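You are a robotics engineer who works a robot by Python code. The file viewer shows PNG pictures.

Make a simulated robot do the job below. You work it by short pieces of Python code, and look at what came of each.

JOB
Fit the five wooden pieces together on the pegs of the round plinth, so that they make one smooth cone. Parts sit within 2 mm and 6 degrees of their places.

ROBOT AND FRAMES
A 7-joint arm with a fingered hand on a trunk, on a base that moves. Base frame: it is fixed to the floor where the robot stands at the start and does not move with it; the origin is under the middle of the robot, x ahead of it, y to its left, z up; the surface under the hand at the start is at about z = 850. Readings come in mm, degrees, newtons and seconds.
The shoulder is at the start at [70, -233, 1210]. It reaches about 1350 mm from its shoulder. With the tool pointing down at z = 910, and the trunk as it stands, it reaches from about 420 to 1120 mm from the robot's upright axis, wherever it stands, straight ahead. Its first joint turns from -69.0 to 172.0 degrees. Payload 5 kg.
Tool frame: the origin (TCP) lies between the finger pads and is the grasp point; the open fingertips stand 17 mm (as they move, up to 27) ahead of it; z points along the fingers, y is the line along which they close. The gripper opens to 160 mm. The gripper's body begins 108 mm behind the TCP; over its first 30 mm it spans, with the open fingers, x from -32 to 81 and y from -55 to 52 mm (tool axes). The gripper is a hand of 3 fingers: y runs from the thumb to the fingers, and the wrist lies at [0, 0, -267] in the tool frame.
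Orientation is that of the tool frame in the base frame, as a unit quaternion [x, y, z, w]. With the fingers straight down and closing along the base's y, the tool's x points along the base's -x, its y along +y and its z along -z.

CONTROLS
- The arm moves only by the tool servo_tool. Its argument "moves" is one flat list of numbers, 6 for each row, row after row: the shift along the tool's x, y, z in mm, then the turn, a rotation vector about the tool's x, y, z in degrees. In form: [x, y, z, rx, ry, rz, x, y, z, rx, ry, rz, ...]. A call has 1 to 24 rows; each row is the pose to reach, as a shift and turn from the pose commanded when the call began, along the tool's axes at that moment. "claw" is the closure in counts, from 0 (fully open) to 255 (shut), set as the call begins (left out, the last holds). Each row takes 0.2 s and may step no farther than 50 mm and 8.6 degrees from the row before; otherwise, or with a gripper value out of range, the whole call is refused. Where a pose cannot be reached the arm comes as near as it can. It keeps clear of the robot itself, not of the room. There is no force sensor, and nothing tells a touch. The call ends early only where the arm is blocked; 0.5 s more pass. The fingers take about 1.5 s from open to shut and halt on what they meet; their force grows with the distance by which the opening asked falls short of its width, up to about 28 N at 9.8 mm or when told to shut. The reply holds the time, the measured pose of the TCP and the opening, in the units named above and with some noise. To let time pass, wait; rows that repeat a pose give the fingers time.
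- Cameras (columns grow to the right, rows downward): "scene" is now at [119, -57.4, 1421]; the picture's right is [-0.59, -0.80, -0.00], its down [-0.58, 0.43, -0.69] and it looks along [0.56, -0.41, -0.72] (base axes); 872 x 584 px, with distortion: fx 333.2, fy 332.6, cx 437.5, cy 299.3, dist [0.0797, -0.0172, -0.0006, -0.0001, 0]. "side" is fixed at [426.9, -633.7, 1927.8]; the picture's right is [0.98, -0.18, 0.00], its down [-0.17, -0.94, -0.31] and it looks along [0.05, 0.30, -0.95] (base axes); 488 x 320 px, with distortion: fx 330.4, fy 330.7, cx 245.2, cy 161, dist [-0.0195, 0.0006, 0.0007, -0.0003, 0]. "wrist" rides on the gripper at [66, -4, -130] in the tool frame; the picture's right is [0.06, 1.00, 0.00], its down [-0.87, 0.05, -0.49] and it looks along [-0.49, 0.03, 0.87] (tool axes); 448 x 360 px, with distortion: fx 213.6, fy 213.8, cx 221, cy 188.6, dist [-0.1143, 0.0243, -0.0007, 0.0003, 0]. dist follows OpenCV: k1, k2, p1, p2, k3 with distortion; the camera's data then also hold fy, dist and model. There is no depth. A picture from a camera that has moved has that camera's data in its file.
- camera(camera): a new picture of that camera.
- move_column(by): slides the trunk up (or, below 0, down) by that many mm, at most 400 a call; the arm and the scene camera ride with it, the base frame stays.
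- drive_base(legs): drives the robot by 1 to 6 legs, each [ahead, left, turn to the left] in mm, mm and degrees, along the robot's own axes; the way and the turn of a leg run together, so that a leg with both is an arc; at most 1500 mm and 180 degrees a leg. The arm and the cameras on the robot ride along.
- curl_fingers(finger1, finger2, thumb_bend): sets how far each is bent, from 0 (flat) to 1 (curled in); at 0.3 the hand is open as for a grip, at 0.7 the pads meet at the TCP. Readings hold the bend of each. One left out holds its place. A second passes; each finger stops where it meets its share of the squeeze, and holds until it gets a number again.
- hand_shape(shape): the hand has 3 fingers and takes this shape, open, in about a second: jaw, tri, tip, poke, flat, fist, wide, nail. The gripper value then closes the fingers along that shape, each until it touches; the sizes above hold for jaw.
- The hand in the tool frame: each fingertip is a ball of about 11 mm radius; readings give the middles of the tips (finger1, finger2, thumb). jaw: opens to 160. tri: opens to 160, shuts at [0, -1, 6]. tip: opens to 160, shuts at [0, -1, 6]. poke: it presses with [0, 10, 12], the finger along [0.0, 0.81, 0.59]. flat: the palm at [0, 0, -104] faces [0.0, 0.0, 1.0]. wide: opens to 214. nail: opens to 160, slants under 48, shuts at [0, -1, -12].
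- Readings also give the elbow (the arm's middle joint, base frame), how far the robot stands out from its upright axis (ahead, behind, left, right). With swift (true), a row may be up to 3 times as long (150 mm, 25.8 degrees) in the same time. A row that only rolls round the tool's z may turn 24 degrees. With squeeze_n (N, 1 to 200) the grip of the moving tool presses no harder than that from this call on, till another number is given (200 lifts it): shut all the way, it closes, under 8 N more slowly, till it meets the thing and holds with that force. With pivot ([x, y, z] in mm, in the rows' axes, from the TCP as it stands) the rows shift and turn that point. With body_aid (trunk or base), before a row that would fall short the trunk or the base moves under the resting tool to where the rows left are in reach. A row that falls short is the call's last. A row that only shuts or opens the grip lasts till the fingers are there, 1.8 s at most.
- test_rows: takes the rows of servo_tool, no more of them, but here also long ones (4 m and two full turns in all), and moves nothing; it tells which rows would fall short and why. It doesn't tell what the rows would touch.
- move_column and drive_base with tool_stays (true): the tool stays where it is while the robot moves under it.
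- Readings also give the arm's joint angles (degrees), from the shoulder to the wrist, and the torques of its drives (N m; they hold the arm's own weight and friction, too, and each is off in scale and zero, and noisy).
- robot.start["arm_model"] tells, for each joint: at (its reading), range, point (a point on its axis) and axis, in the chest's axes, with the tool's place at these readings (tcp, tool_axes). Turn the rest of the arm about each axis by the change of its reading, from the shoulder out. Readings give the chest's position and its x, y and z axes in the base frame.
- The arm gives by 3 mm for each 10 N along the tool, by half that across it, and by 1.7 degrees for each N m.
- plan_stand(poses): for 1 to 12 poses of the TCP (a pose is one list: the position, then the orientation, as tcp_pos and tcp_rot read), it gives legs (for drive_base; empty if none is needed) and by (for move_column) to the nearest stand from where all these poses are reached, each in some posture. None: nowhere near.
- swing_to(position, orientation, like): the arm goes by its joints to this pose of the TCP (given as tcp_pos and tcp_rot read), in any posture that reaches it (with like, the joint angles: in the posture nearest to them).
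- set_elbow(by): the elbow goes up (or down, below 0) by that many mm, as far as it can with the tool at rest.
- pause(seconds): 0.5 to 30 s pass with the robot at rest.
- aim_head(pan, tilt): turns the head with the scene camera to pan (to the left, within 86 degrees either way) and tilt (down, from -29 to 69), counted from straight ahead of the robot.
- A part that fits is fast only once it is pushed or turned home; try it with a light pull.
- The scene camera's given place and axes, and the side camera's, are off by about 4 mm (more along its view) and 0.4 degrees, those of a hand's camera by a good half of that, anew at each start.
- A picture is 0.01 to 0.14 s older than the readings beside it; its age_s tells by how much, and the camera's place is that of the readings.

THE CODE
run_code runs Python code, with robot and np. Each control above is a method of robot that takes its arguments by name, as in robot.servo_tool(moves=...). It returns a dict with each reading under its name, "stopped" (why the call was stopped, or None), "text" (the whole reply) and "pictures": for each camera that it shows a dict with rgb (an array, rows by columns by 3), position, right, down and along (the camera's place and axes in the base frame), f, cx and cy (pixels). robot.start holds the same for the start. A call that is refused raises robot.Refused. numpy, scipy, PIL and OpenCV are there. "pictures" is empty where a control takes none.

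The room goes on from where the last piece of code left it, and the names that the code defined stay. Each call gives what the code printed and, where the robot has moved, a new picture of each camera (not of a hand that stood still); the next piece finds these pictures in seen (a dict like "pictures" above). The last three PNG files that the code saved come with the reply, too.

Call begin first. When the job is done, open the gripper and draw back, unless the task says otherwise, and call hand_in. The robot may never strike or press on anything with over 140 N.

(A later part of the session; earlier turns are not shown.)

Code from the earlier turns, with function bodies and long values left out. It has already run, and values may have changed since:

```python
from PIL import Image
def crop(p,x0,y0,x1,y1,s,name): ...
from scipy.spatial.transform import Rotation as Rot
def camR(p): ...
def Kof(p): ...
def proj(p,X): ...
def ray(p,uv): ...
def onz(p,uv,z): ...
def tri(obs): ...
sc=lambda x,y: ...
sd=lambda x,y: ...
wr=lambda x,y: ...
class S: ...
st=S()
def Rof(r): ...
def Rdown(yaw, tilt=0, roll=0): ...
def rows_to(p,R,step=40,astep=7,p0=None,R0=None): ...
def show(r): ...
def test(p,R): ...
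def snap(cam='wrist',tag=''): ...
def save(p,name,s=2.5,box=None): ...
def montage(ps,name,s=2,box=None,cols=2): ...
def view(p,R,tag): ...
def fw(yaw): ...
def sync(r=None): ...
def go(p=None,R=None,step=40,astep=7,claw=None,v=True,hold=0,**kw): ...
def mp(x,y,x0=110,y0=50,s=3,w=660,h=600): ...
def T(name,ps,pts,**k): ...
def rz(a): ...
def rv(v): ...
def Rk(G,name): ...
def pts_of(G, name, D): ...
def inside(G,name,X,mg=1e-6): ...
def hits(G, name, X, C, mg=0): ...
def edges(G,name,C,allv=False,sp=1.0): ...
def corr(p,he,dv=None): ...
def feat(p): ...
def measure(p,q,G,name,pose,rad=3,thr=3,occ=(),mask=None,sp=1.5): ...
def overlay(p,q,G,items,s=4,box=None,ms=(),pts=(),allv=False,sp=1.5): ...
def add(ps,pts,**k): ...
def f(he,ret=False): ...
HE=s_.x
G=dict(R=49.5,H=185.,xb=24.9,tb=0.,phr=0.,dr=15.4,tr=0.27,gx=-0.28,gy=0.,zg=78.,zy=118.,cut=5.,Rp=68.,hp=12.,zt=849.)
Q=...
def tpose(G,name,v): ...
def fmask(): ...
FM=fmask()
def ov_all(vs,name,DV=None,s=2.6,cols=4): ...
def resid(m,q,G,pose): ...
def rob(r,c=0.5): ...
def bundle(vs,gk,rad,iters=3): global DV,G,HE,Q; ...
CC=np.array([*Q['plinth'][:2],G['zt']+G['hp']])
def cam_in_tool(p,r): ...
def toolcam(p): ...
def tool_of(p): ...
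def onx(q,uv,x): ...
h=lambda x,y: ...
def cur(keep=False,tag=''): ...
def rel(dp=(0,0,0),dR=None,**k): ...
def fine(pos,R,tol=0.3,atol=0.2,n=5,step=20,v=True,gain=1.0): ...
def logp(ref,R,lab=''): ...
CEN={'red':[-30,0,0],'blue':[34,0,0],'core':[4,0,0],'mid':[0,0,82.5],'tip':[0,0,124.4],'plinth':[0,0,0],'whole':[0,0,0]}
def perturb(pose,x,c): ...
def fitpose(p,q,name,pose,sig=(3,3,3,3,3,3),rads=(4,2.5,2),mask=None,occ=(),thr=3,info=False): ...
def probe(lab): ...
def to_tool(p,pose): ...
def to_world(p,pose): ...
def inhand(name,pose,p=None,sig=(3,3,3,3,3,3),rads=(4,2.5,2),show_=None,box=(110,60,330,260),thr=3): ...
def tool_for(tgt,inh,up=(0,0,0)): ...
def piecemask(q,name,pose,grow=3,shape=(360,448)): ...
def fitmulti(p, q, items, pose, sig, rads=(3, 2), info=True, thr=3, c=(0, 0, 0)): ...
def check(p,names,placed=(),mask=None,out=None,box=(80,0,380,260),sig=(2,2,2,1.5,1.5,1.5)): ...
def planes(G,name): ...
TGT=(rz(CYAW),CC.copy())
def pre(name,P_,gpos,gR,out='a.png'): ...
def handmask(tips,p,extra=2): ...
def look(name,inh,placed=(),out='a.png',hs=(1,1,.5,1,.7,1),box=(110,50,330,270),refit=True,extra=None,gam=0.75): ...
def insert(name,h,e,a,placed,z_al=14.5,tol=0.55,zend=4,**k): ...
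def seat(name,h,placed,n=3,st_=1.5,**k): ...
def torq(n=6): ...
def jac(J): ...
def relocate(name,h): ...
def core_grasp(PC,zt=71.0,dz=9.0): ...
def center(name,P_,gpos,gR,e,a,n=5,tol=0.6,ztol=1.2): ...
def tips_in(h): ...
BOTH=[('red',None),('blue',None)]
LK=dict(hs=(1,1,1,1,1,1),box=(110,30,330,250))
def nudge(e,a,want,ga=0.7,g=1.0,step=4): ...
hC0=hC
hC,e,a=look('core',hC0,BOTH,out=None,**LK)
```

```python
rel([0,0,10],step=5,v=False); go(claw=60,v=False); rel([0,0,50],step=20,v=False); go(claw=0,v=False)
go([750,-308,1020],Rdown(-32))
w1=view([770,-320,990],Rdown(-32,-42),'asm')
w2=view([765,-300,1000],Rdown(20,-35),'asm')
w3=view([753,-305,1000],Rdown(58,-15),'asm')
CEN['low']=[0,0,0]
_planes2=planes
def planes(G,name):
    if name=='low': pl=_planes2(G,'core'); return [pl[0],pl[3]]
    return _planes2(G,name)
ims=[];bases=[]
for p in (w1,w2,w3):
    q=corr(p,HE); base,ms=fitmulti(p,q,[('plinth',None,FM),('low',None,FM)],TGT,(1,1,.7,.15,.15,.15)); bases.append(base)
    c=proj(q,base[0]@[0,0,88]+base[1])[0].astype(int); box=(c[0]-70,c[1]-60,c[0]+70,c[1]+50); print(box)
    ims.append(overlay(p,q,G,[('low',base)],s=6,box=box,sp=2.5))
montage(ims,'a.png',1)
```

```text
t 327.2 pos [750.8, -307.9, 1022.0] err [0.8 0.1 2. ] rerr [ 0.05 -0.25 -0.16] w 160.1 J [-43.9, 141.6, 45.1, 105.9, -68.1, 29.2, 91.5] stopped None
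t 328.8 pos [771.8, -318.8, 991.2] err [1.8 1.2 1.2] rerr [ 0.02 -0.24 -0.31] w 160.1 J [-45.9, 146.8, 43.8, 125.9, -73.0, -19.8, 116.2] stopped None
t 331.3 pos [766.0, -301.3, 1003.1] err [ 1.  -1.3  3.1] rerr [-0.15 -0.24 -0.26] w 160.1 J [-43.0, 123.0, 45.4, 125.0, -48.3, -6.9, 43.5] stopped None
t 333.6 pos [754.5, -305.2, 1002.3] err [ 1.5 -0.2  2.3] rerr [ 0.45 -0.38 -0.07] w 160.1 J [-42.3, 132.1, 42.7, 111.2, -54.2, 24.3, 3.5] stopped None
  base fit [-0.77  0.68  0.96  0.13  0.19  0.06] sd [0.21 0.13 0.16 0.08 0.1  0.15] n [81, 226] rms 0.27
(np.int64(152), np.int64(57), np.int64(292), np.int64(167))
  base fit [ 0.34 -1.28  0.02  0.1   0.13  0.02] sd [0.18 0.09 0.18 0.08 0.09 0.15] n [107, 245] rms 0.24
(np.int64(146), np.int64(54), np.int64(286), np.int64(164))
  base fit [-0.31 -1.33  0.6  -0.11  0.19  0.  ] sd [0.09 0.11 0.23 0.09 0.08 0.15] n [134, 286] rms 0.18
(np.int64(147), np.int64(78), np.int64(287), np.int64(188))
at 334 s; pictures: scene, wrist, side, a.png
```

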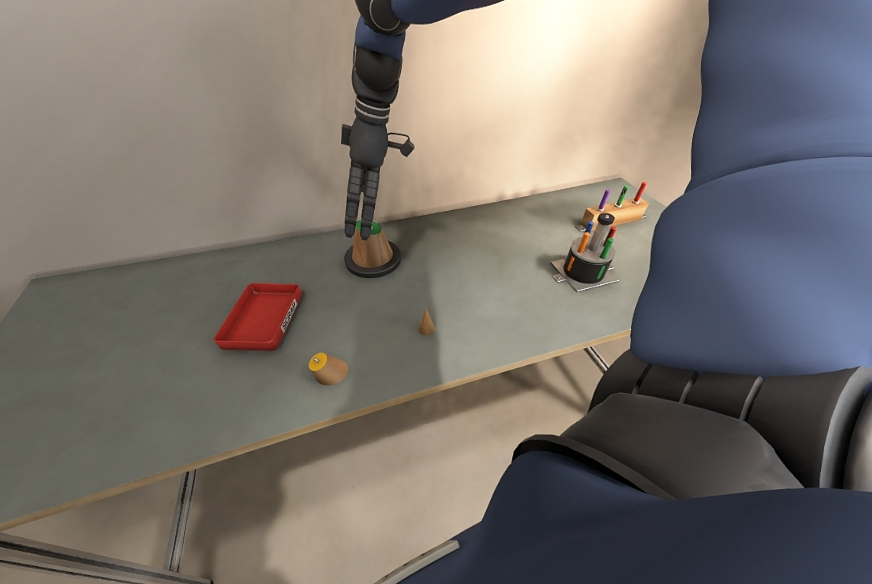

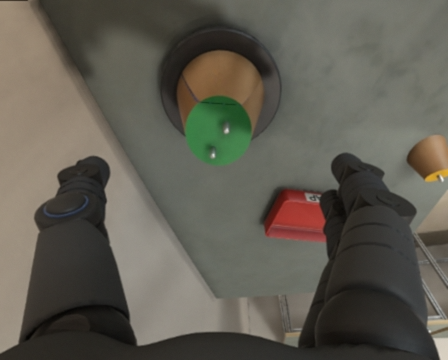

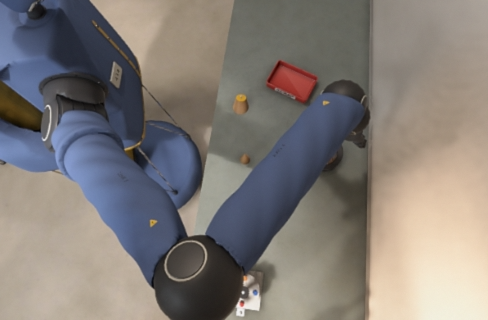

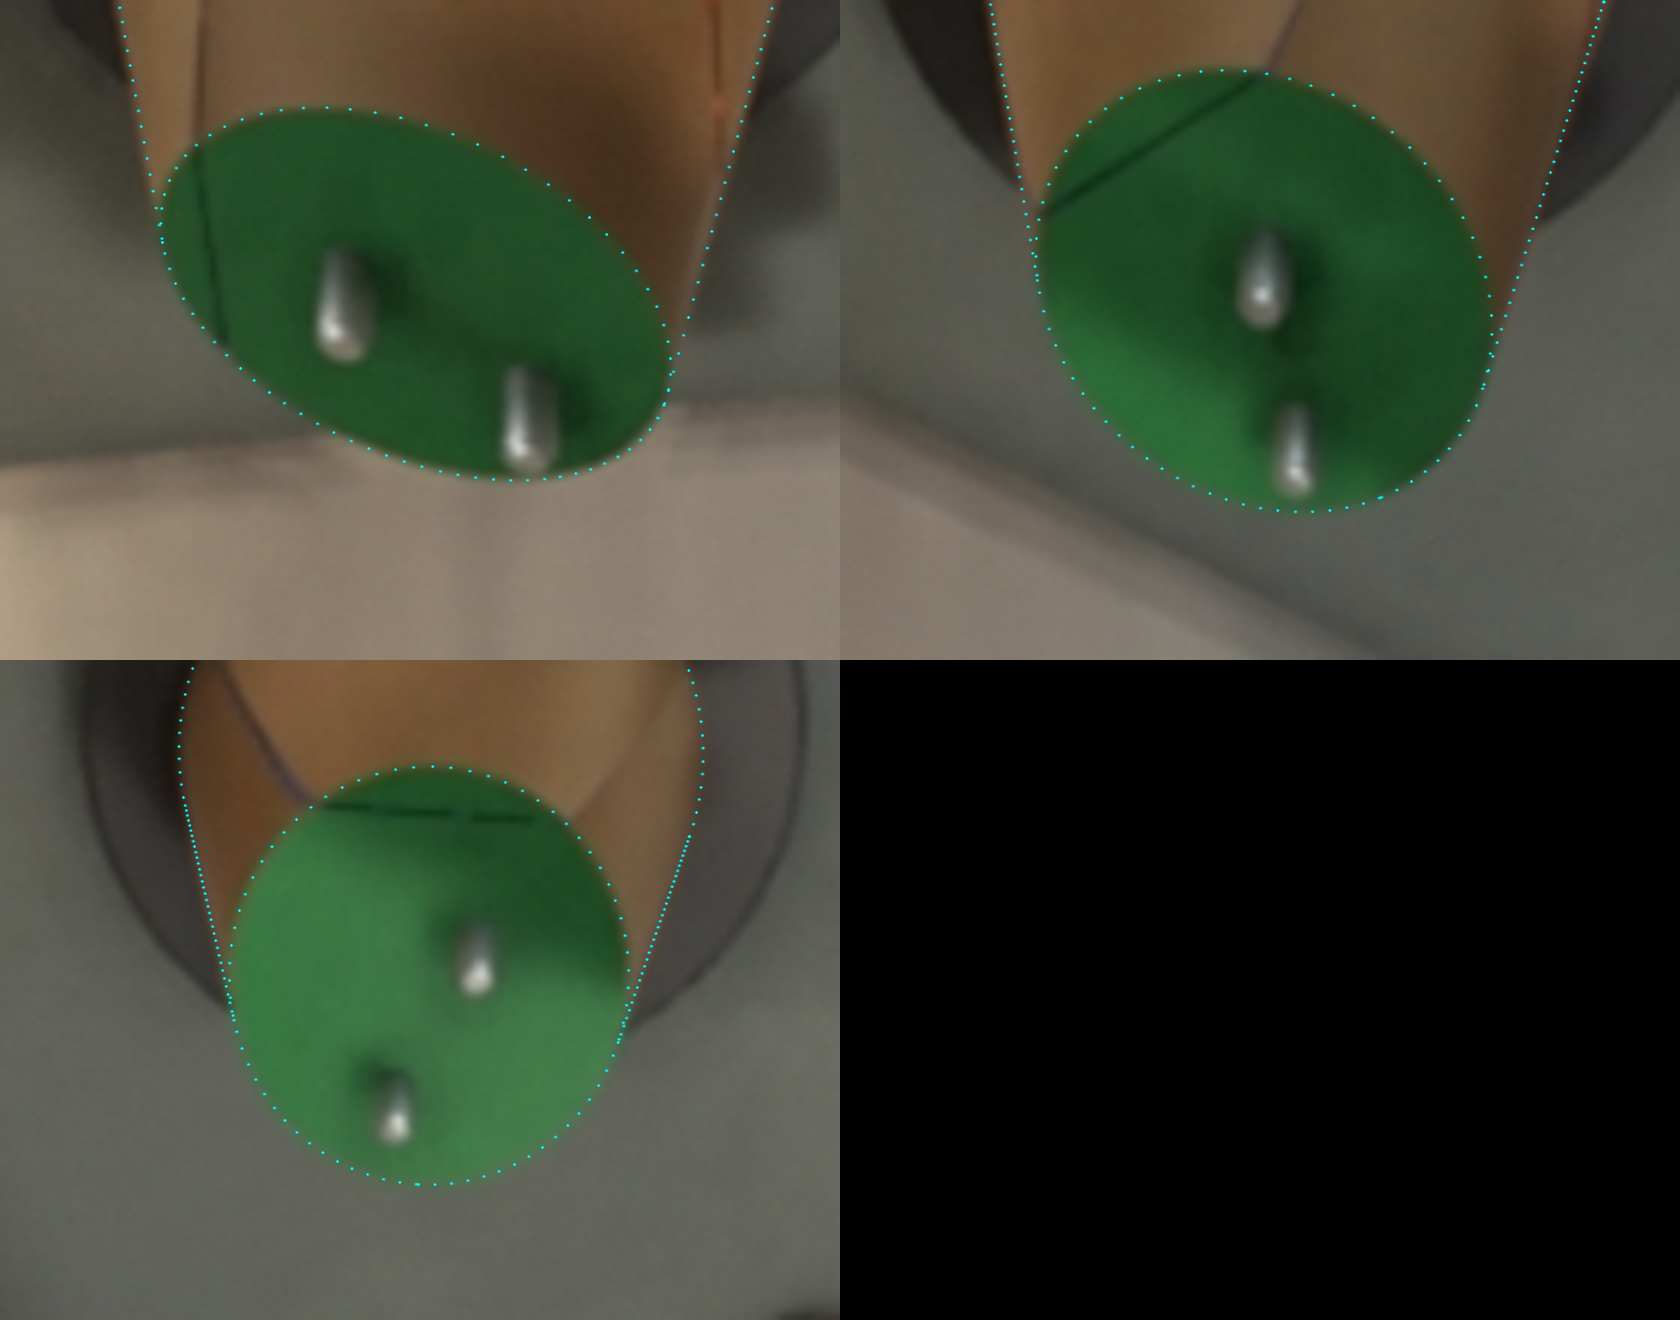

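```python
bx=[(152,57),(146,54),(147,78)]
def basecam(p,base):
    q=corr(p,HE); R=base[0].T@camR(q); q['position']=base[0].T@(q['position']-base[1]); q['right'],q['down'],q['along']=R.T; return q
TP=[]
for uv in ([(345,335),(1263,303),(476,979)],[(531,447),(1295,475),(396,1128)]):
    X,e_=tri([(basecam(p,b),mp(*u,x0=o[0],y0=o[1],s=6,w=840,h=660)) for p,b,u,o in zip((w1,w2,w3),bases,uv,bx)]); TP.append(X); print(X,'above face',X[2]-G['zg']-G['gx']*X[0],e_)
TP=np.array(TP)
PM=tpose(G,'mid',Q['mid'])
Rt=np.diag([1.,-1,-1]); gR=PM[0]@Rt; gpos=PM[0]@[0,0,111.5]+PM[1]+gR@[0,-1.0,0]; print(gpos,gR)
go([700,-280,1040],Rdown(65))
print(test(gpos+[0,0,100],gR)); print(test(gpos,gR))
print(robot.plan_stand(poses=[[float(x) for x in np.r_[gpos,Rot.from_matrix(gR).as_quat()]],[float(x) for x in np.r_[CC+[0,0,111],Rot.from_matrix(Rdown(58)).as_quat()]]])['text'])
```

```text
[ 8.85 -6.28 89.22] above face 9.477377968160559 [array([0.1, 0.3]), array([0.4, 0.2]), array([-0.1, -0.4])]
[-12.     3.65  95.32] above face 9.077591958639909 [array([0.2, 0.4]), array([0.5, 0.1]), array([-0.1, -0.5])]
[512.69 -80.24 876.04] [[-0.3  -0.95 -0.09]
 [-0.91  0.31 -0.28]
 [ 0.3   0.   -0.95]]
t 335.7 pos [701.4, -279.9, 1040.6] err [1.4 0.1 0.6] rerr [ 0.18 -0.29 -0.32] w 160.1 J [-39.8, 141.3, 45.5, 113.0, -67.1, 30.2, 0.9] stopped None
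would fall short: row 5, 6, 7, 8 (row 5: joint 2, 5 at its end (1 is at the shoulder); short by 13.0 mm and 2.0 degrees; another posture of the arm reaches the last pose; with body_aid the robot looks for a place from which the rows are in reach)
fingertips at the last pose, as now bent (base frame): [[423.0, -66.0, 974.0], [432.0, -39.0, 965.0], [601.0, -109.0, 971.0]]
would fall short: row 5, 6, 7, 8 (row 5: joint 2, 5 at its end (1 is at the shoulder); short by 11.0 mm and 1.0 degrees; another posture of the arm reaches the last pose; with body_aid the robot looks for a place from which the rows are in reach)
fingertips at the last pose, as now bent (base frame): [[423.0, -66.0, 874.0], [433.0, -39.0, 865.0], [602.0, -109.0, 871.0]]
legs: []
by: 0.0
at 336 s; pictures: scene, wrist, side
```

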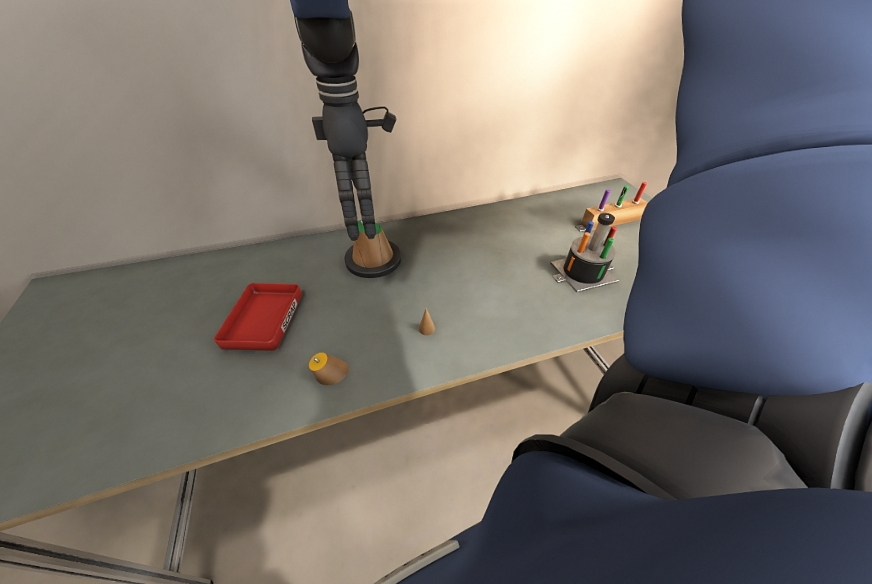

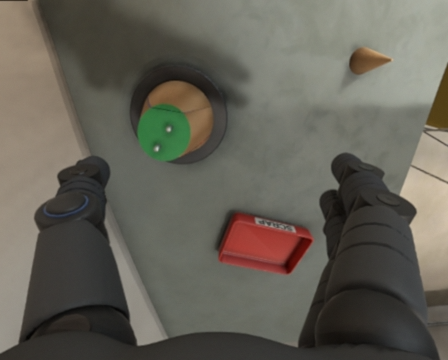

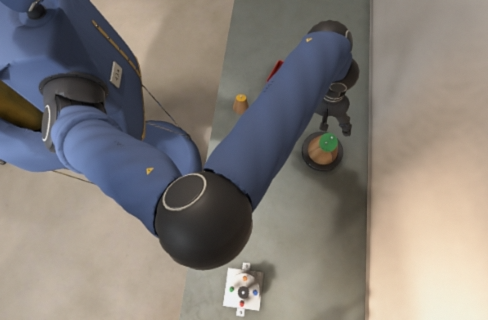

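```python
r=robot.aim_head(pan=75,tilt=62); st.last=r
s_=snap('scene'); save(s_,'a.png',1.2)
r=robot.aim_head(pan=-36,tilt=46); st.last=r
```

```text
at 340 s; pictures: scene, wrist, side, a.png
```

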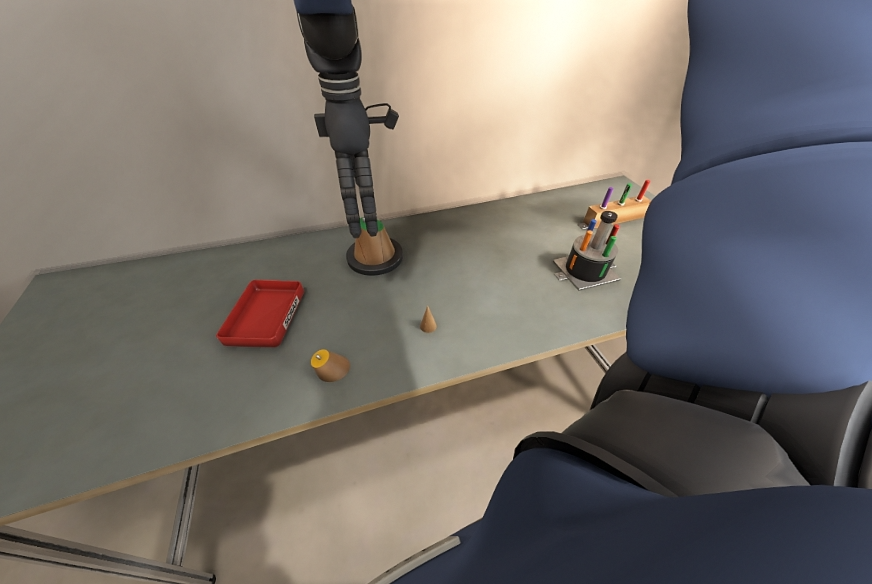

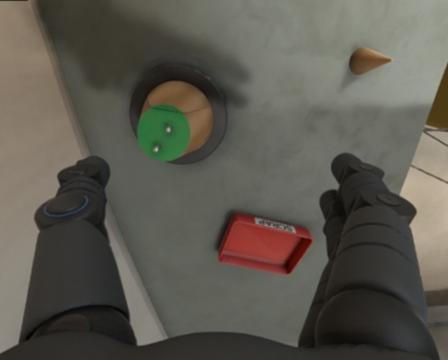

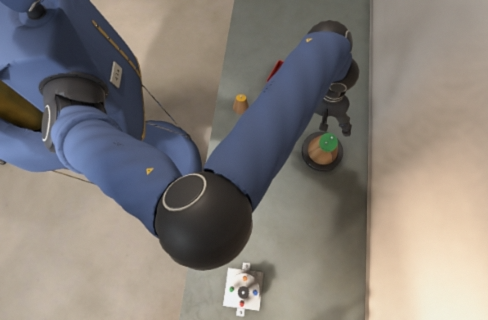

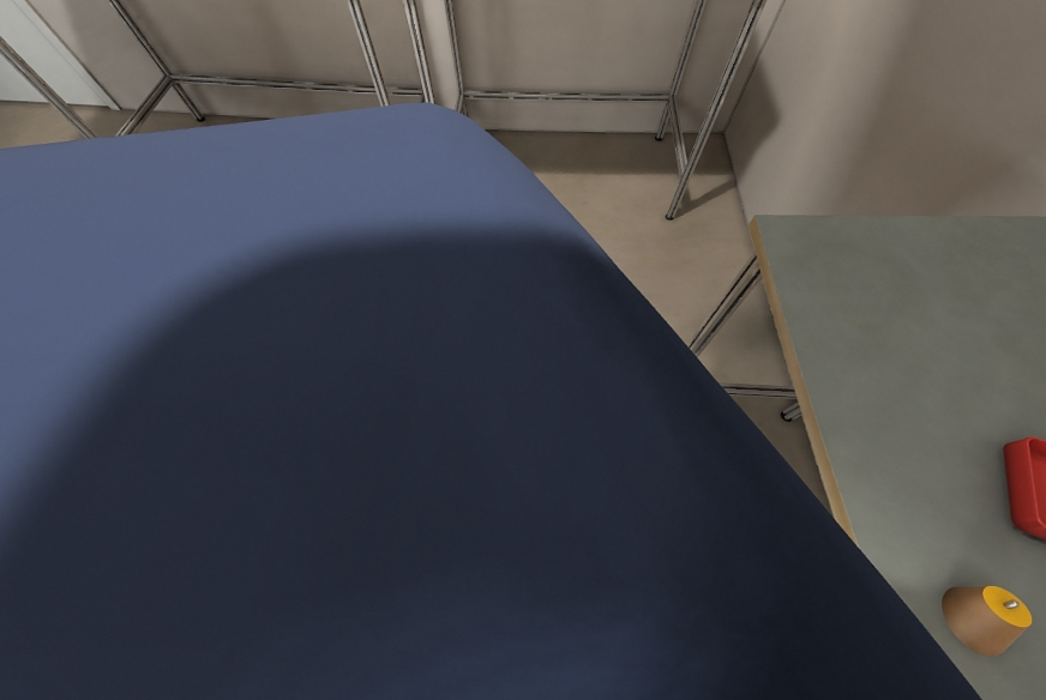

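```python
r=robot.drive_base(legs=[[-30,220,0]]); sync(r); print(r['text'])
st.last=robot.pause(seconds=1); sync()
ax=-gR[:,2]
print(test(gpos+ax*90,gR)); print(test(gpos,gR))
go(gpos+ax*90,gR,claw=110); st.last=robot.pause(seconds=0.5)
p=snap(); Image.fromarray(overlay(p,corr(p,HE),G,[('mid',PM)],s=4,box=(110,60,330,260),sp=2.5)).save('a.png')
```

```text
t: 342.1
tcp_pos: [670.5, -62.4, 1039.4]
tcp_rot: [-0.534, 0.845, 0.001, 0.004]
grip_width: 160.1
shape: jaw
bend: [0.3, 0.3, 0.29]
fingertips: [[14.5, 91.9, 5.6], [-15.7, 91.1, 6.6], [-0.3, -91.8, 4.9]]
joint angles: [-39.8, 141.1, 45.4, 113.0, -67.1, 30.2, 0.7]
joint torques: [57.37, 17.55, 19.02, -6.92, 0.29, -0.04, -0.33]
elbow: [352.0, -343.7, 1514.3]
trunk travel left (down, up): [-571.0, 369.0]
robot x, y, heading: [-30.6, 221.3, 0.3]
stands out: [802.0, 280.0, 280.0, 672.0]
chest position: [-24.7, 212.8, 1181.1]
chest axes: [[1.0, 0.001, -0.0041], [-0.0009, 1.0, 0.0056], [0.0041, -0.0056, 1.0]]
head pan, tilt: [-36.1, 46.1]
every row is in reach
fingertips at the last pose, as now bent (base frame): [[431.0, -41.0, 960.0], [440.0, -14.0, 951.0], [609.0, -85.0, 957.0]]
every row is in reach
fingertips at the last pose, as now bent (base frame): [[423.0, -67.0, 874.0], [432.0, -40.0, 865.0], [601.0, -110.0, 871.0]]
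t 344.6 pos [523.9, -54.5, 962.8] err [2.9 0.3 0.8] rerr [ 0.19 -0.46 -0.34] w 93.7 J [-43.4, 146.9, 47.6, 131.4, -73.7, 24.2, 11.6] stopped None
at 345 s; pictures: scene, wrist, side, a.png
```

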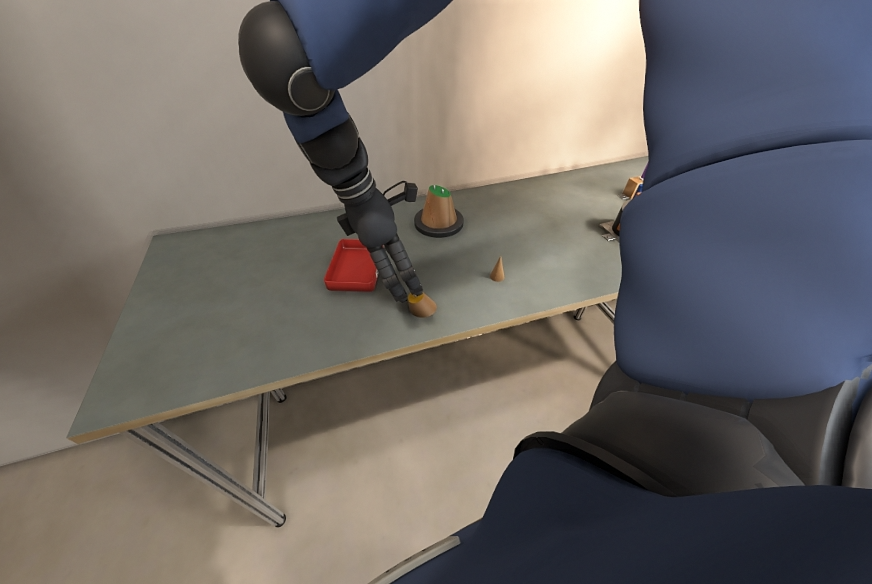

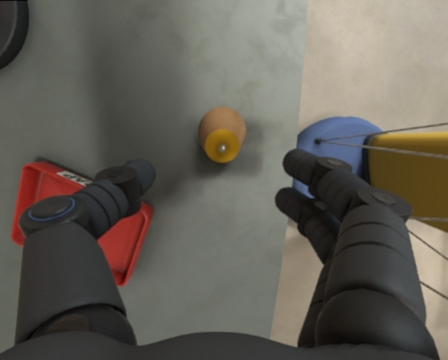

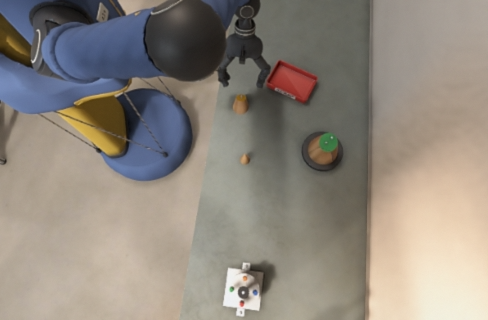

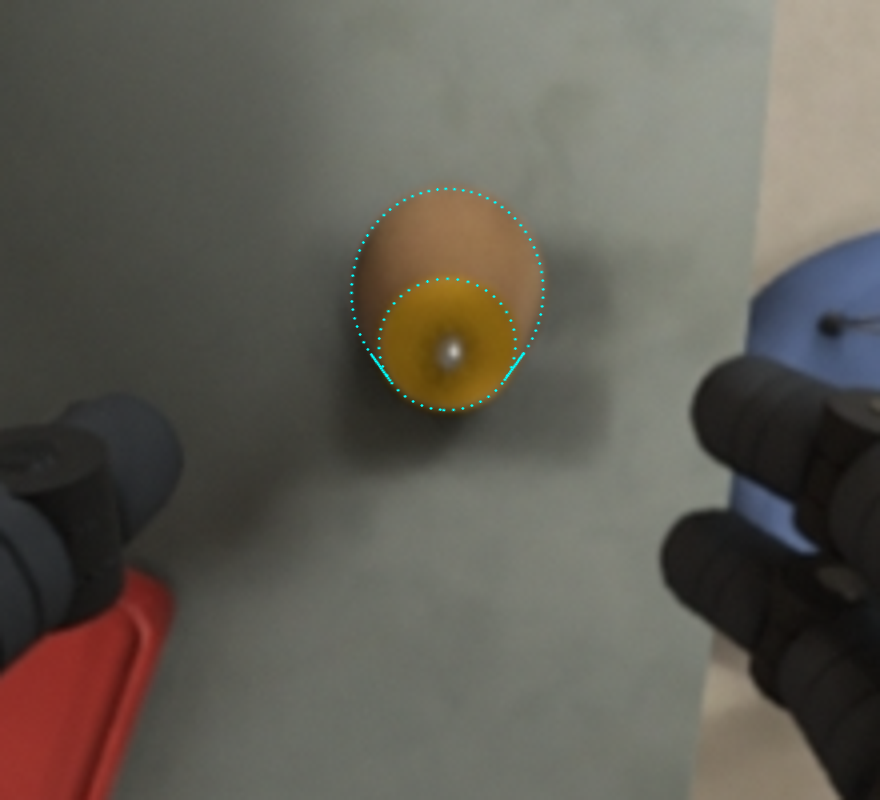

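```python
CEN['mid']=[0,0,100]
go(gpos+ax*35,gR,claw=140,step=15); st.last=robot.pause(seconds=0.5)
e,a,ih=pre('mid',PM,gpos,gR,out=None)
e,a,ih=center('mid',PM,gpos+[0,0,0.5],gR,e+[0,0,1],a,ztol=0.8)
print(st.last['joint angles'],tips_in(ih),ih[0]@CEN['mid']+ih[1])
p=snap(); Image.fromarray(overlay(p,toolcam(p),G,[('mid',ih)],s=4,box=(110,60,330,260),sp=2.5)).save('a.png')
```

```text
t 346.4 pos [517.1, -69.7, 910.0] err [1.2 0.6 0.5] rerr [-0.28  0.22 -0.19] w 70.6 J [-47.7, 146.3, 45.1, 132.2, -72.1, 18.4, 12.6] stopped None
  fit mid [-0.08  0.66  1.15 -0.03 -0.01  0.01] sd [0.08 0.07 0.39 0.13 0.13 0.28] n 219 rms 0.14
  to go [ -4.25 -10.38 -32.33] [ 0.05 -0.13  0.29]
  fit mid [ 0.14  0.01  0.65  0.   -0.02  0.03] sd [0.06 0.07 0.27 0.12 0.12 0.27] n 236 rms 0.11
  to go [-0.82  0.64  0.7 ] [ 0.15 -0.11  0.34]
  fit mid [-0.19  0.56  0.74  0.04  0.01 -0.03] sd [0.06 0.07 0.27 0.12 0.12 0.27] n 238 rms 0.13
  to go [-0.46  0.23  0.04] [-0.35  0.12 -0.16]
[-50.2, 145.0, 43.7, 132.8, -71.1, 14.2, 12.3] [[ 15.48 -43.85 105.78]
 [-14.41 -44.43 106.17]
 [ -0.16  49.5  106.86]] [-0.13  1.51 11.91]
at 349 s; pictures: scene, wrist, side, a.png
```

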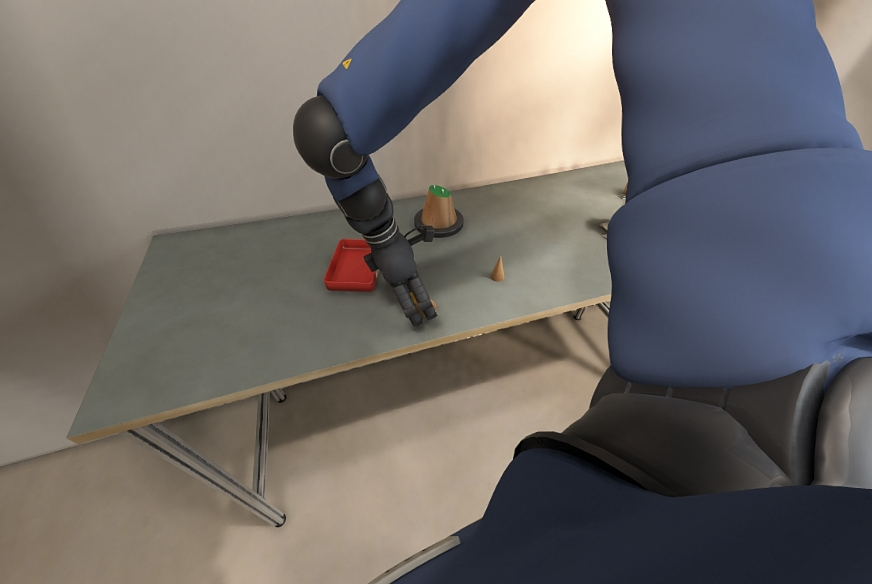

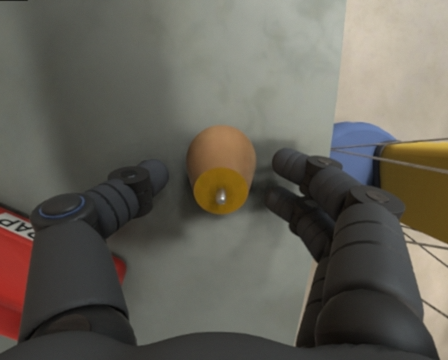

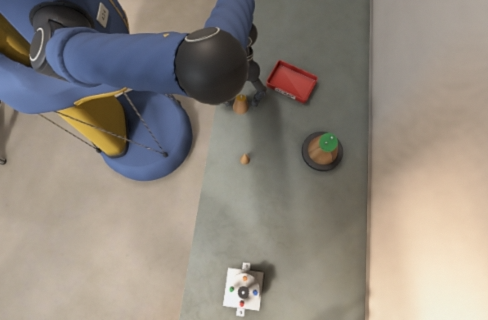

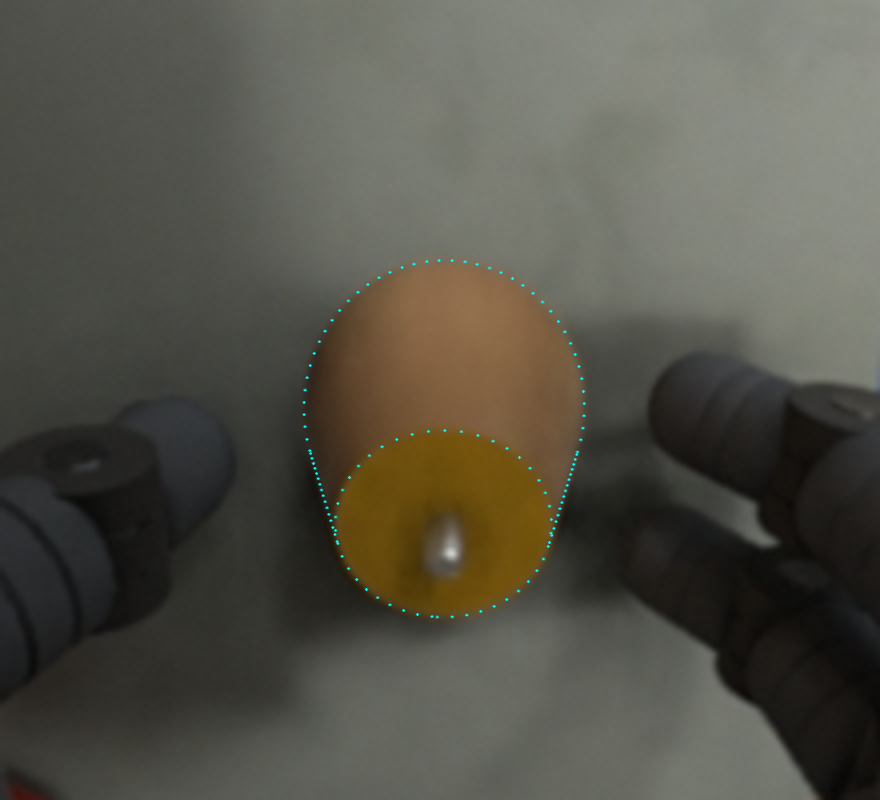

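```python
r=go(claw=180,v=False); print(r['grip_width'])
r=go(claw=255,squeeze_n=6,v=False); st.last=robot.pause(seconds=1); hM=inhand('mid',ih,sig=(2,2,1,1,1,1.5)); print(st.last['grip_width'],tips_in(hM))
r=go(claw=255,squeeze_n=18,v=False); st.last=robot.pause(seconds=1); hM=inhand('mid',hM,sig=(2,2,1,1,1,1.5)); print(st.last['grip_width'],tips_in(hM))
for i in range(2):
    rel([0,0,2.5],step=1,v=False); hM=inhand('mid',hM,sig=(2,2,2,2,2,1.5),show_='a.png'); print(st.last['grip_width'],tips_in(hM),st.last['tcp_pos'])
```

```text
46.1
  fit mid [ 0.31  0.2  -0.13 -0.02 -0.13 -0.03] sd [0.14 0.09 0.33 0.23 0.21 1.46] n 163 rms 0.12
  in hand: ref [ 0.18  1.71 11.78] axes [[1.0, 0.002, -0.004], [0.002, -1.0, 0.001], [-0.004, -0.001, -1.0]]
36.8 [[ 14.4  -26.47 105.59]
 [-14.7  -27.23 105.01]
 [ -0.32  33.   106.73]]
  fit mid [-0.1   0.41 -0.12  0.51  0.21 -0.05] sd [0.15 0.1  0.34 0.24 0.22 1.46] n 163 rms 0.15
  in hand: ref [ 0.08  2.11 11.66] axes [[1.0, 0.001, -0.008], [0.001, -1.0, -0.008], [-0.008, 0.008, -1.0]]
36.9 [[ 14.9  -25.72 106.24]
 [-14.8  -26.56 106.08]
 [ -0.55  32.58 108.62]]
  fit mid [-0.03 -0.    0.14  0.16  0.14 -0.06] sd [0.16 0.1  0.37 0.25 0.24 1.47] n 162 rms 0.15
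  in hand: ref [ 0.05  2.11 11.8 ] axes [[1.0, 0.0, -0.01], [0.0, -1.0, -0.01], [-0.01, 0.01, -1.0]]
36.9 [[ 14.92 -25.72 106.42]
 [-14.78 -26.53 106.33]
 [ -0.47  32.6  108.66]] [512.9, -79.9, 879.9]
  fit mid [ 0.02  0.02  0.06 -0.02  0.05  0.06] sd [0.16 0.1  0.37 0.25 0.24 1.47] n 162 rms 0.14
  in hand: ref [ 0.07  2.14 11.86] axes [[1.0, 0.001, -0.011], [0.001, -1.0, -0.01], [-0.011, 0.01, -1.0]]
36.9 [[ 14.93 -25.68 106.46]
 [-14.77 -26.52 106.39]
 [ -0.51  32.63 108.74]] [511.5, -80.8, 882.9]
at 356 s; pictures: scene, wrist, side, a.png
```

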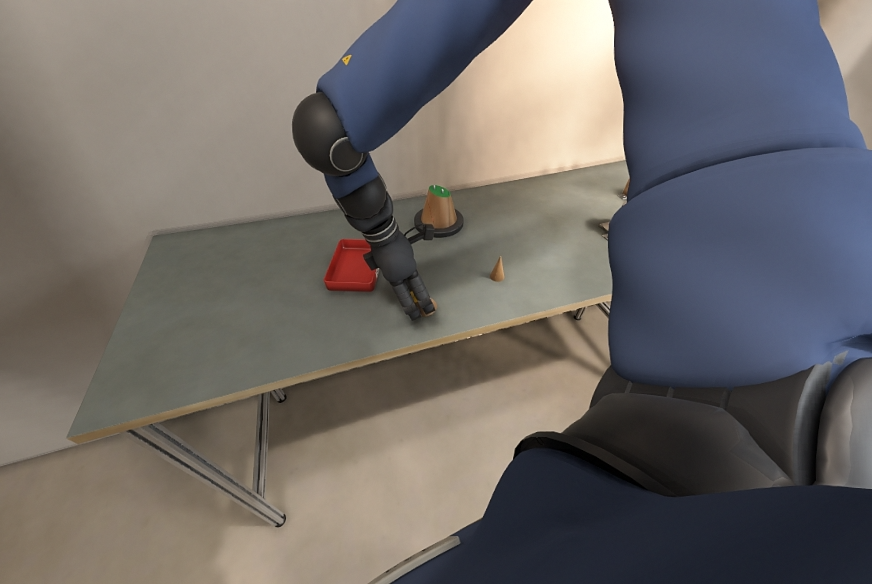

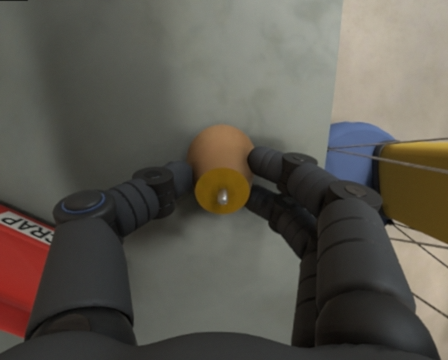

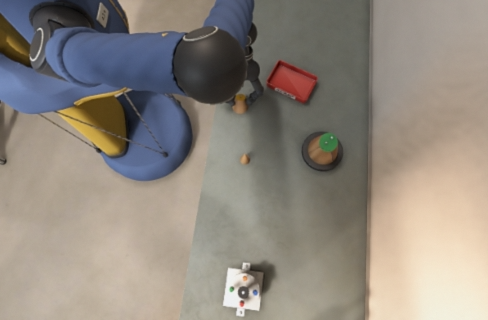

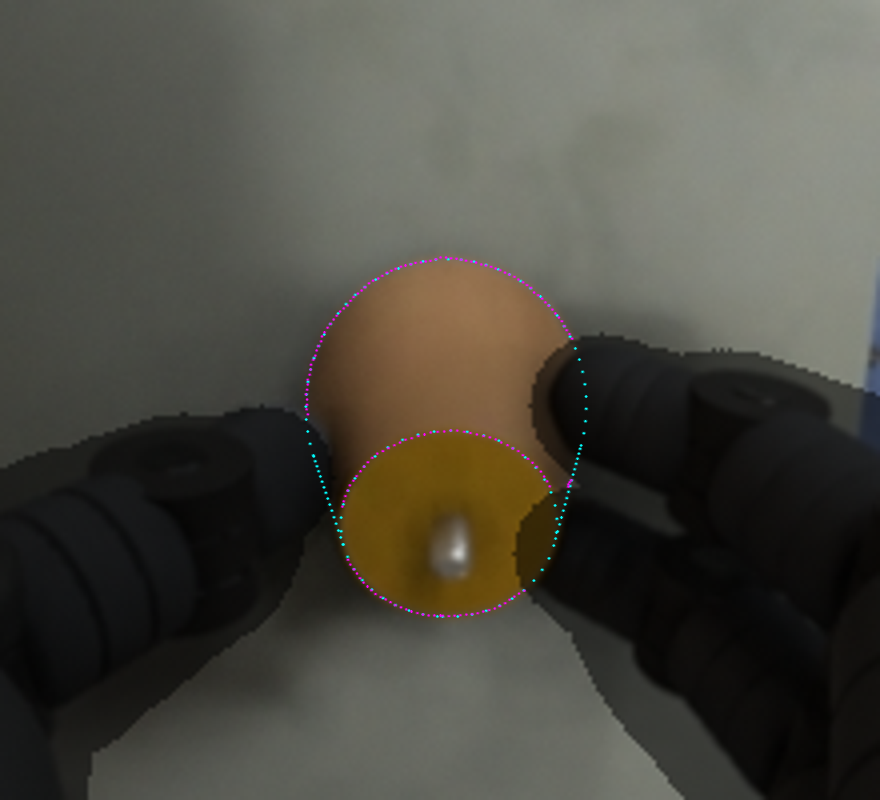

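```python
SG=(1,1,1,1,1,0.05)
rel([0,0,40],step=6); hM=inhand('mid',hM,sig=SG)
pos,R=tool_for(TGT,hM,(0,0,0)); print(pos)
via=np.array([600,-225,930.]); print(test(via,R))
go(via,R,step=12,astep=2); hM=inhand('mid',hM,sig=SG)
go([630,-240,pos[2]+45],R,step=12); hM=inhand('mid',hM,sig=SG); print(test(pos+[0,0,40],R))
go(pos+[0,0,40],R,step=12); st.last=robot.pause(seconds=0.5); print(test(pos,R))
LOW=[('low',None)]; LK=dict(hs=(.7,.7,.5,.7,.7,.05),box=(110,50,330,270),extra=TP)
hM,e,a=look('mid',hM,LOW,**LK)
```

```text
t 357.7 pos [513.2, -80.0, 923.3] err [ 2.1  0.3 -0.3] rerr [ 0.29 -0.09 -0.18] w 36.9 J [-45.9, 144.5, 44.9, 133.0, -72.7, 19.0, 10.9] stopped None
  fit mid [-0.05  0.06  0.35  0.15  0.12 -0.  ] sd [0.15 0.08 0.34 0.22 0.24 0.05] n 168 rms 0.12
  in hand: ref [ 0.02  2.2  12.21] axes [[1.0, 0.001, -0.013], [0.001, -1.0, -0.013], [-0.013, 0.013, -1.0]]
[ 755.24 -309.68  976.82]
every row is in reach
fingertips at the last pose, as now bent (base frame): [[569.0, -223.0, 924.0], [584.0, -197.0, 924.0], [626.0, -241.0, 925.0]]
t 361.0 pos [601.4, -226.2, 930.4] err [ 1.4 -1.2  0.4] rerr [-0.3  -0.09  0.08] w 36.3 J [-37.0, 124.2, 32.6, 119.0, -67.9, 18.9, -5.4] stopped None
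  fit mid [ 0.21 -0.12 -0.41 -0.06  0.3  -0.  ] sd [0.15 0.08 0.33 0.21 0.22 0.05] n 162 rms 0.12
  in hand: ref [ 0.23  2.08 11.8 ] axes [[1.0, 0.001, -0.018], [0.001, -1.0, -0.012], [-0.018, 0.012, -1.0]]
t 363.3 pos [632.7, -242.2, 1020.8] err [ 2.7 -2.2 -1. ] rerr [-0.14 -0.13 -0.43] w 36.3 J [-30.1, 128.8, 30.5, 112.6, -70.3, 28.2, -9.8] stopped None
  fit mid [-0.09  0.04 -0.12 -0.08 -0.27 -0.  ] sd [0.15 0.08 0.33 0.21 0.23 0.05] n 163 rms 0.14
  in hand: ref [ 0.14  2.12 11.68] axes [[1.0, 0.001, -0.013], [0.001, -1.0, -0.01], [-0.013, 0.01, -1.0]]
every row is in reach
fingertips at the last pose, as now bent (base frame): [[724.0, -308.0, 1011.0], [740.0, -283.0, 1011.0], [781.0, -326.0, 1012.0]]
t 366.1 pos [755.8, -311.1, 1015.7] err [ 0.6 -1.4 -1.1] rerr [-0.04 -0.07 -0.43] w 36.3 J [-39.3, 136.0, 28.2, 91.2, -67.2, 33.9, -22.7] stopped None
every row is in reach
fingertips at the last pose, as now bent (base frame): [[724.0, -308.0, 971.0], [740.0, -283.0, 971.0], [781.0, -326.0, 972.0]]
  fit mid [ 0.12 -0.18  0.18  0.29 -0.56 -0.  ] sd [0.13 0.09 0.28 0.23 0.2  0.05] n 163 rms 0.19
  base fit [-0.28 -1.64  0.11 -0.12  0.04 -0.  ] sd [0.11 0.13 0.45 0.11 0.11 0.12] n [119, 163] rms 0.16
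  OFFSET (cone frame) [ 0.2   1.73 38.74] rot [ 0.31  0.67 -0.38]  hand ref [ 0.26  1.94 11.86]
at 367 s; pictures: scene, wrist, side, a.png
```

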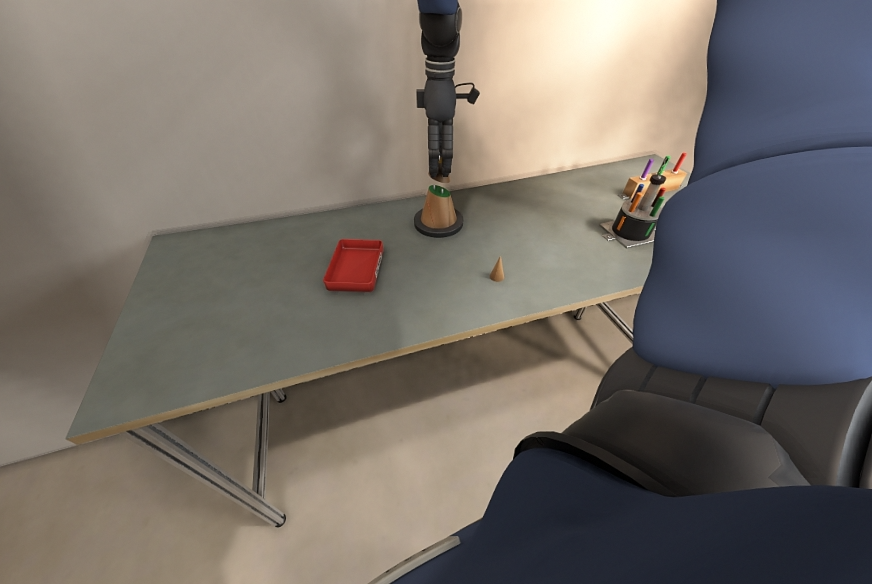

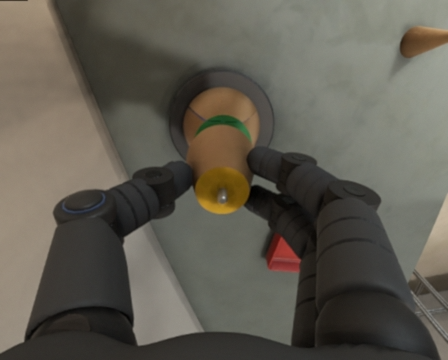

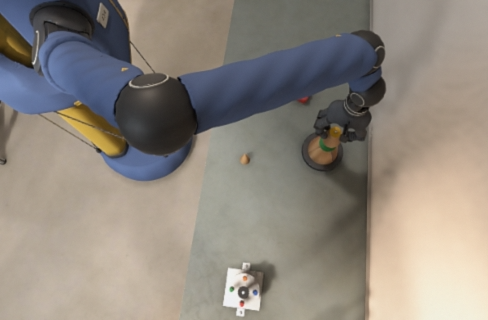

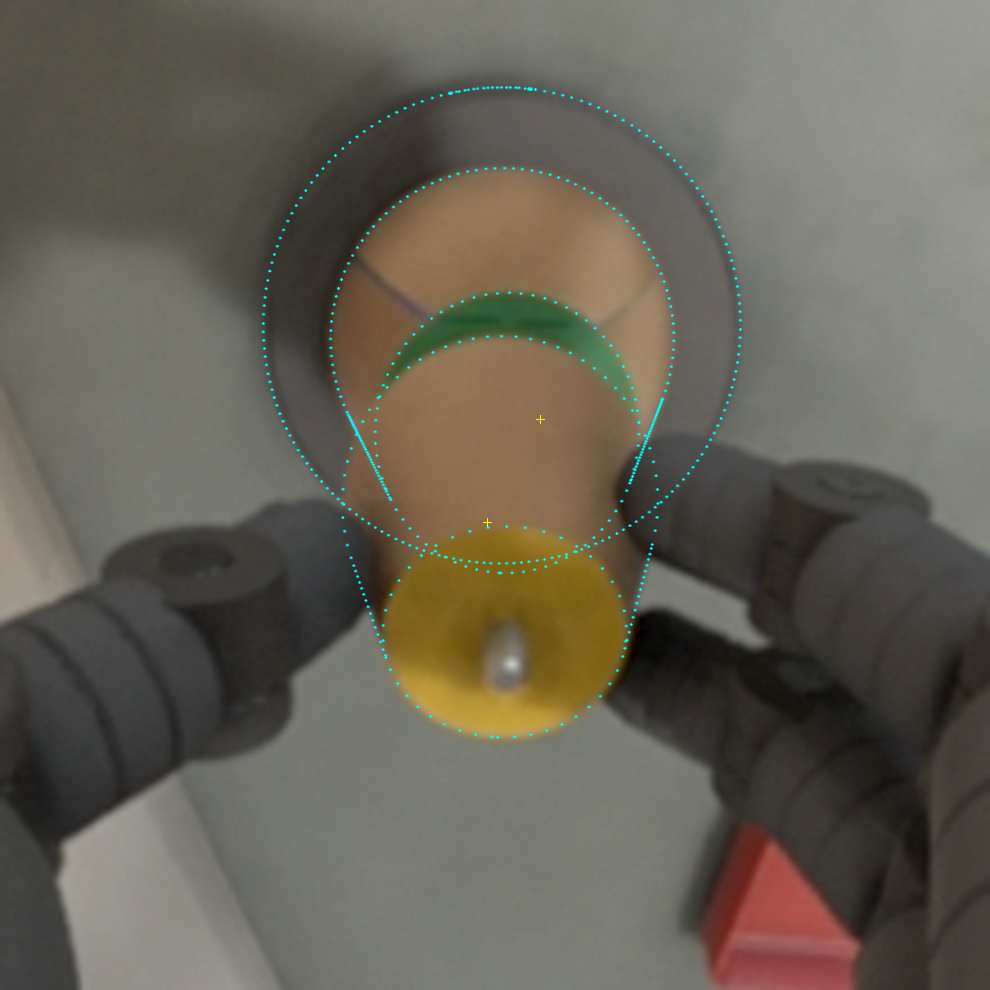

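```python
st.arm=np.array([0,0,12.]); hM0=hM; LK['hs']=(.4,.4,.3,.4,.4,.05)
def insert(name,h0,e,a,placed,z_al=15,tol=0.5,zend=4,**k):
    nudge(e,a,[0,0,z_al+3],g=0.8,ga=0.6); h,e,a=look(name,h0,placed,out=None,**k)
    for i in range(6):
        nudge(e,a,[0,0,z_al],g=0.65,ga=0.4); h,e,a=look(name,h0,placed,out=None,**k)
        if np.hypot(*e[:2])<tol and abs(a[2])<0.8: break
    if np.hypot(*e[:2])>0.9: print('not aligned'); return h,e,a
    z0=(h[0]@CEN[name]+h[1])[2]; lag0=st.last['tcp_pos'][2]-st.cp[2]
    for i in range(6):
        nudge(e,a,[0,0,e[2]-2.5],g=0.3,ga=0,step=2.5); h,e,a=look(name,h0,placed,**k); lag=st.last['tcp_pos'][2]-st.cp[2]-lag0
        print('   torq',st.last['joint torques'],'w',st.last['grip_width'],'lag %.1f'%lag)
        if z0-(h[0]@CEN[name]+h[1])[2]>1.3 or np.linalg.norm(a)>2.5 or lag>3 or e[2]<zend: break
    return h,e,a
hM,e,a=insert('mid',hM0,e,a,LOW,**LK)
```

```text
fit mid [ 0.07  0.05 -0.04 -0.01  0.01  0.  ] sd [0.11 0.09 0.22 0.21 0.18 0.05] n 157 rms 0.19
  base fit [-0.33 -0.64 -0.   -0.12  0.02 -0.  ] sd [0.11 0.12 0.42 0.11 0.13 0.12] n [115, 160] rms 0.15
  OFFSET (cone frame) [-0.89 -0.93 18.48] rot [0.05 0.19 0.22]  hand ref [ 0.33  1.99 11.83]
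  fit mid [ 0.06  0.06 -0.04 -0.06 -0.01  0.  ] sd [0.11 0.09 0.22 0.21 0.18 0.05] n 158 rms 0.20
  base fit [-0.16 -1.63 -0.07 -0.12  0.05 -0.  ] sd [0.11 0.12 0.43 0.12 0.13 0.12] n [114, 150] rms 0.17
  OFFSET (cone frame) [-0.81 -0.58 15.44] rot [0.07 0.14 0.14]  hand ref [ 0.32  2.01 11.83]
  fit mid [-0.01  0.09  0.03 -0.09 -0.08  0.  ] sd [0.11 0.1  0.22 0.23 0.18 0.05] n 152 rms 0.21
  base fit [ 0.51 -1.5   0.02 -0.02  0.03 -0.  ] sd [0.11 0.13 0.43 0.14 0.14 0.12] n [114, 130] rms 0.15
  OFFSET (cone frame) [ 0.17 -0.09 14.72] rot [0.06 0.14 0.1 ]  hand ref [ 0.25  2.03 11.89]
  fit mid [-0.    0.07  0.03 -0.12 -0.12  0.  ] sd [0.11 0.1  0.22 0.22 0.18 0.05] n 152 rms 0.22
  base fit [-0.08 -1.18  0.52 -0.01  0.02 -0.  ] sd [0.11 0.12 0.43 0.14 0.14 0.12] n [115, 128] rms 0.14
  OFFSET (cone frame) [-0.17  0.24 12.64] rot [-0.01  0.26  0.  ]  hand ref [ 0.26  2.01 11.89]
   torq [61.16, 22.93, 18.42, -7.85, 0.08, 0.13, -0.24] w 35.9 lag 0.3
  fit mid [-0.11  0.05  0.05 -0.06 -0.25  0.  ] sd [0.11 0.11 0.22 0.25 0.18 0.05] n 148 rms 0.20
  base fit [ 0.13 -0.94 -0.49  0.01  0.02 -0.  ] sd [0.11 0.12 0.44 0.15 0.15 0.12] n [117, 126] rms 0.15
  OFFSET (cone frame) [0.38 0.31 9.59] rot [0.04 0.25 0.14]  hand ref [ 0.15  1.99 11.91]
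   torq [60.47, 24.18, 17.81, -7.69, 0.08, 0.04, -0.07] w 35.9 lag -0.4
  fit mid [-0.2   0.08  0.14 -0.21 -0.72  0.  ] sd [0.12 0.12 0.23 0.26 0.19 0.05] n 148 rms 0.26
  base fit [ 1.37 -0.62 -0.24  0.02  0.02 -0.  ] sd [0.11 0.13 0.43 0.15 0.15 0.12] n [105, 134] rms 0.16
  OFFSET (cone frame) [ 0.46 -0.37  6.52] rot [-0.04  0.8   0.03]  hand ref [ 0.06  2.02 12.  ]
   torq [61.22, 23.06, 16.95, -6.7, 0.0, -0.1, -0.13] w 36.0 lag -0.6
  fit mid [-0.12  0.11  0.07 -0.25 -0.64  0.  ] sd [0.15 0.13 0.23 0.28 0.24 0.05] n 138 rms 0.22
  base fit [ 0.23 -1.21 -0.11  0.02  0.01 -0.  ] sd [0.1  0.12 0.41 0.15 0.14 0.12] n [112, 140] rms 0.13
  OFFSET (cone frame) [ 0.58 -0.6   4.59] rot [-0.07  0.64  0.12]  hand ref [ 0.14  2.05 11.93]
   torq [60.85, 23.09, 18.32, -7.5, -0.18, -0.03, -0.19] w 36.0 lag 0.3
  fit mid [ 0.18  0.04 -0.08 -0.07 -0.05  0.  ] sd [0.18 0.13 0.23 0.29 0.28 0.05] n 108 rms 0.13
  base fit [-0.36 -1.13 -0.37  0.02  0.03 -0.  ] sd [0.1  0.12 0.41 0.15 0.14 0.12] n [115, 135] rms 0.14
  OFFSET (cone frame) [0.86 0.37 1.44] rot [-0.01  0.17  0.09]  hand ref [ 0.44  1.98 11.79]
   torq [61.09, 23.05, 17.34, -8.92, 0.09, -0.32, -0.17] w 36.0 lag -0.5
at 377 s; pictures: scene, wrist, side, a.png
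```

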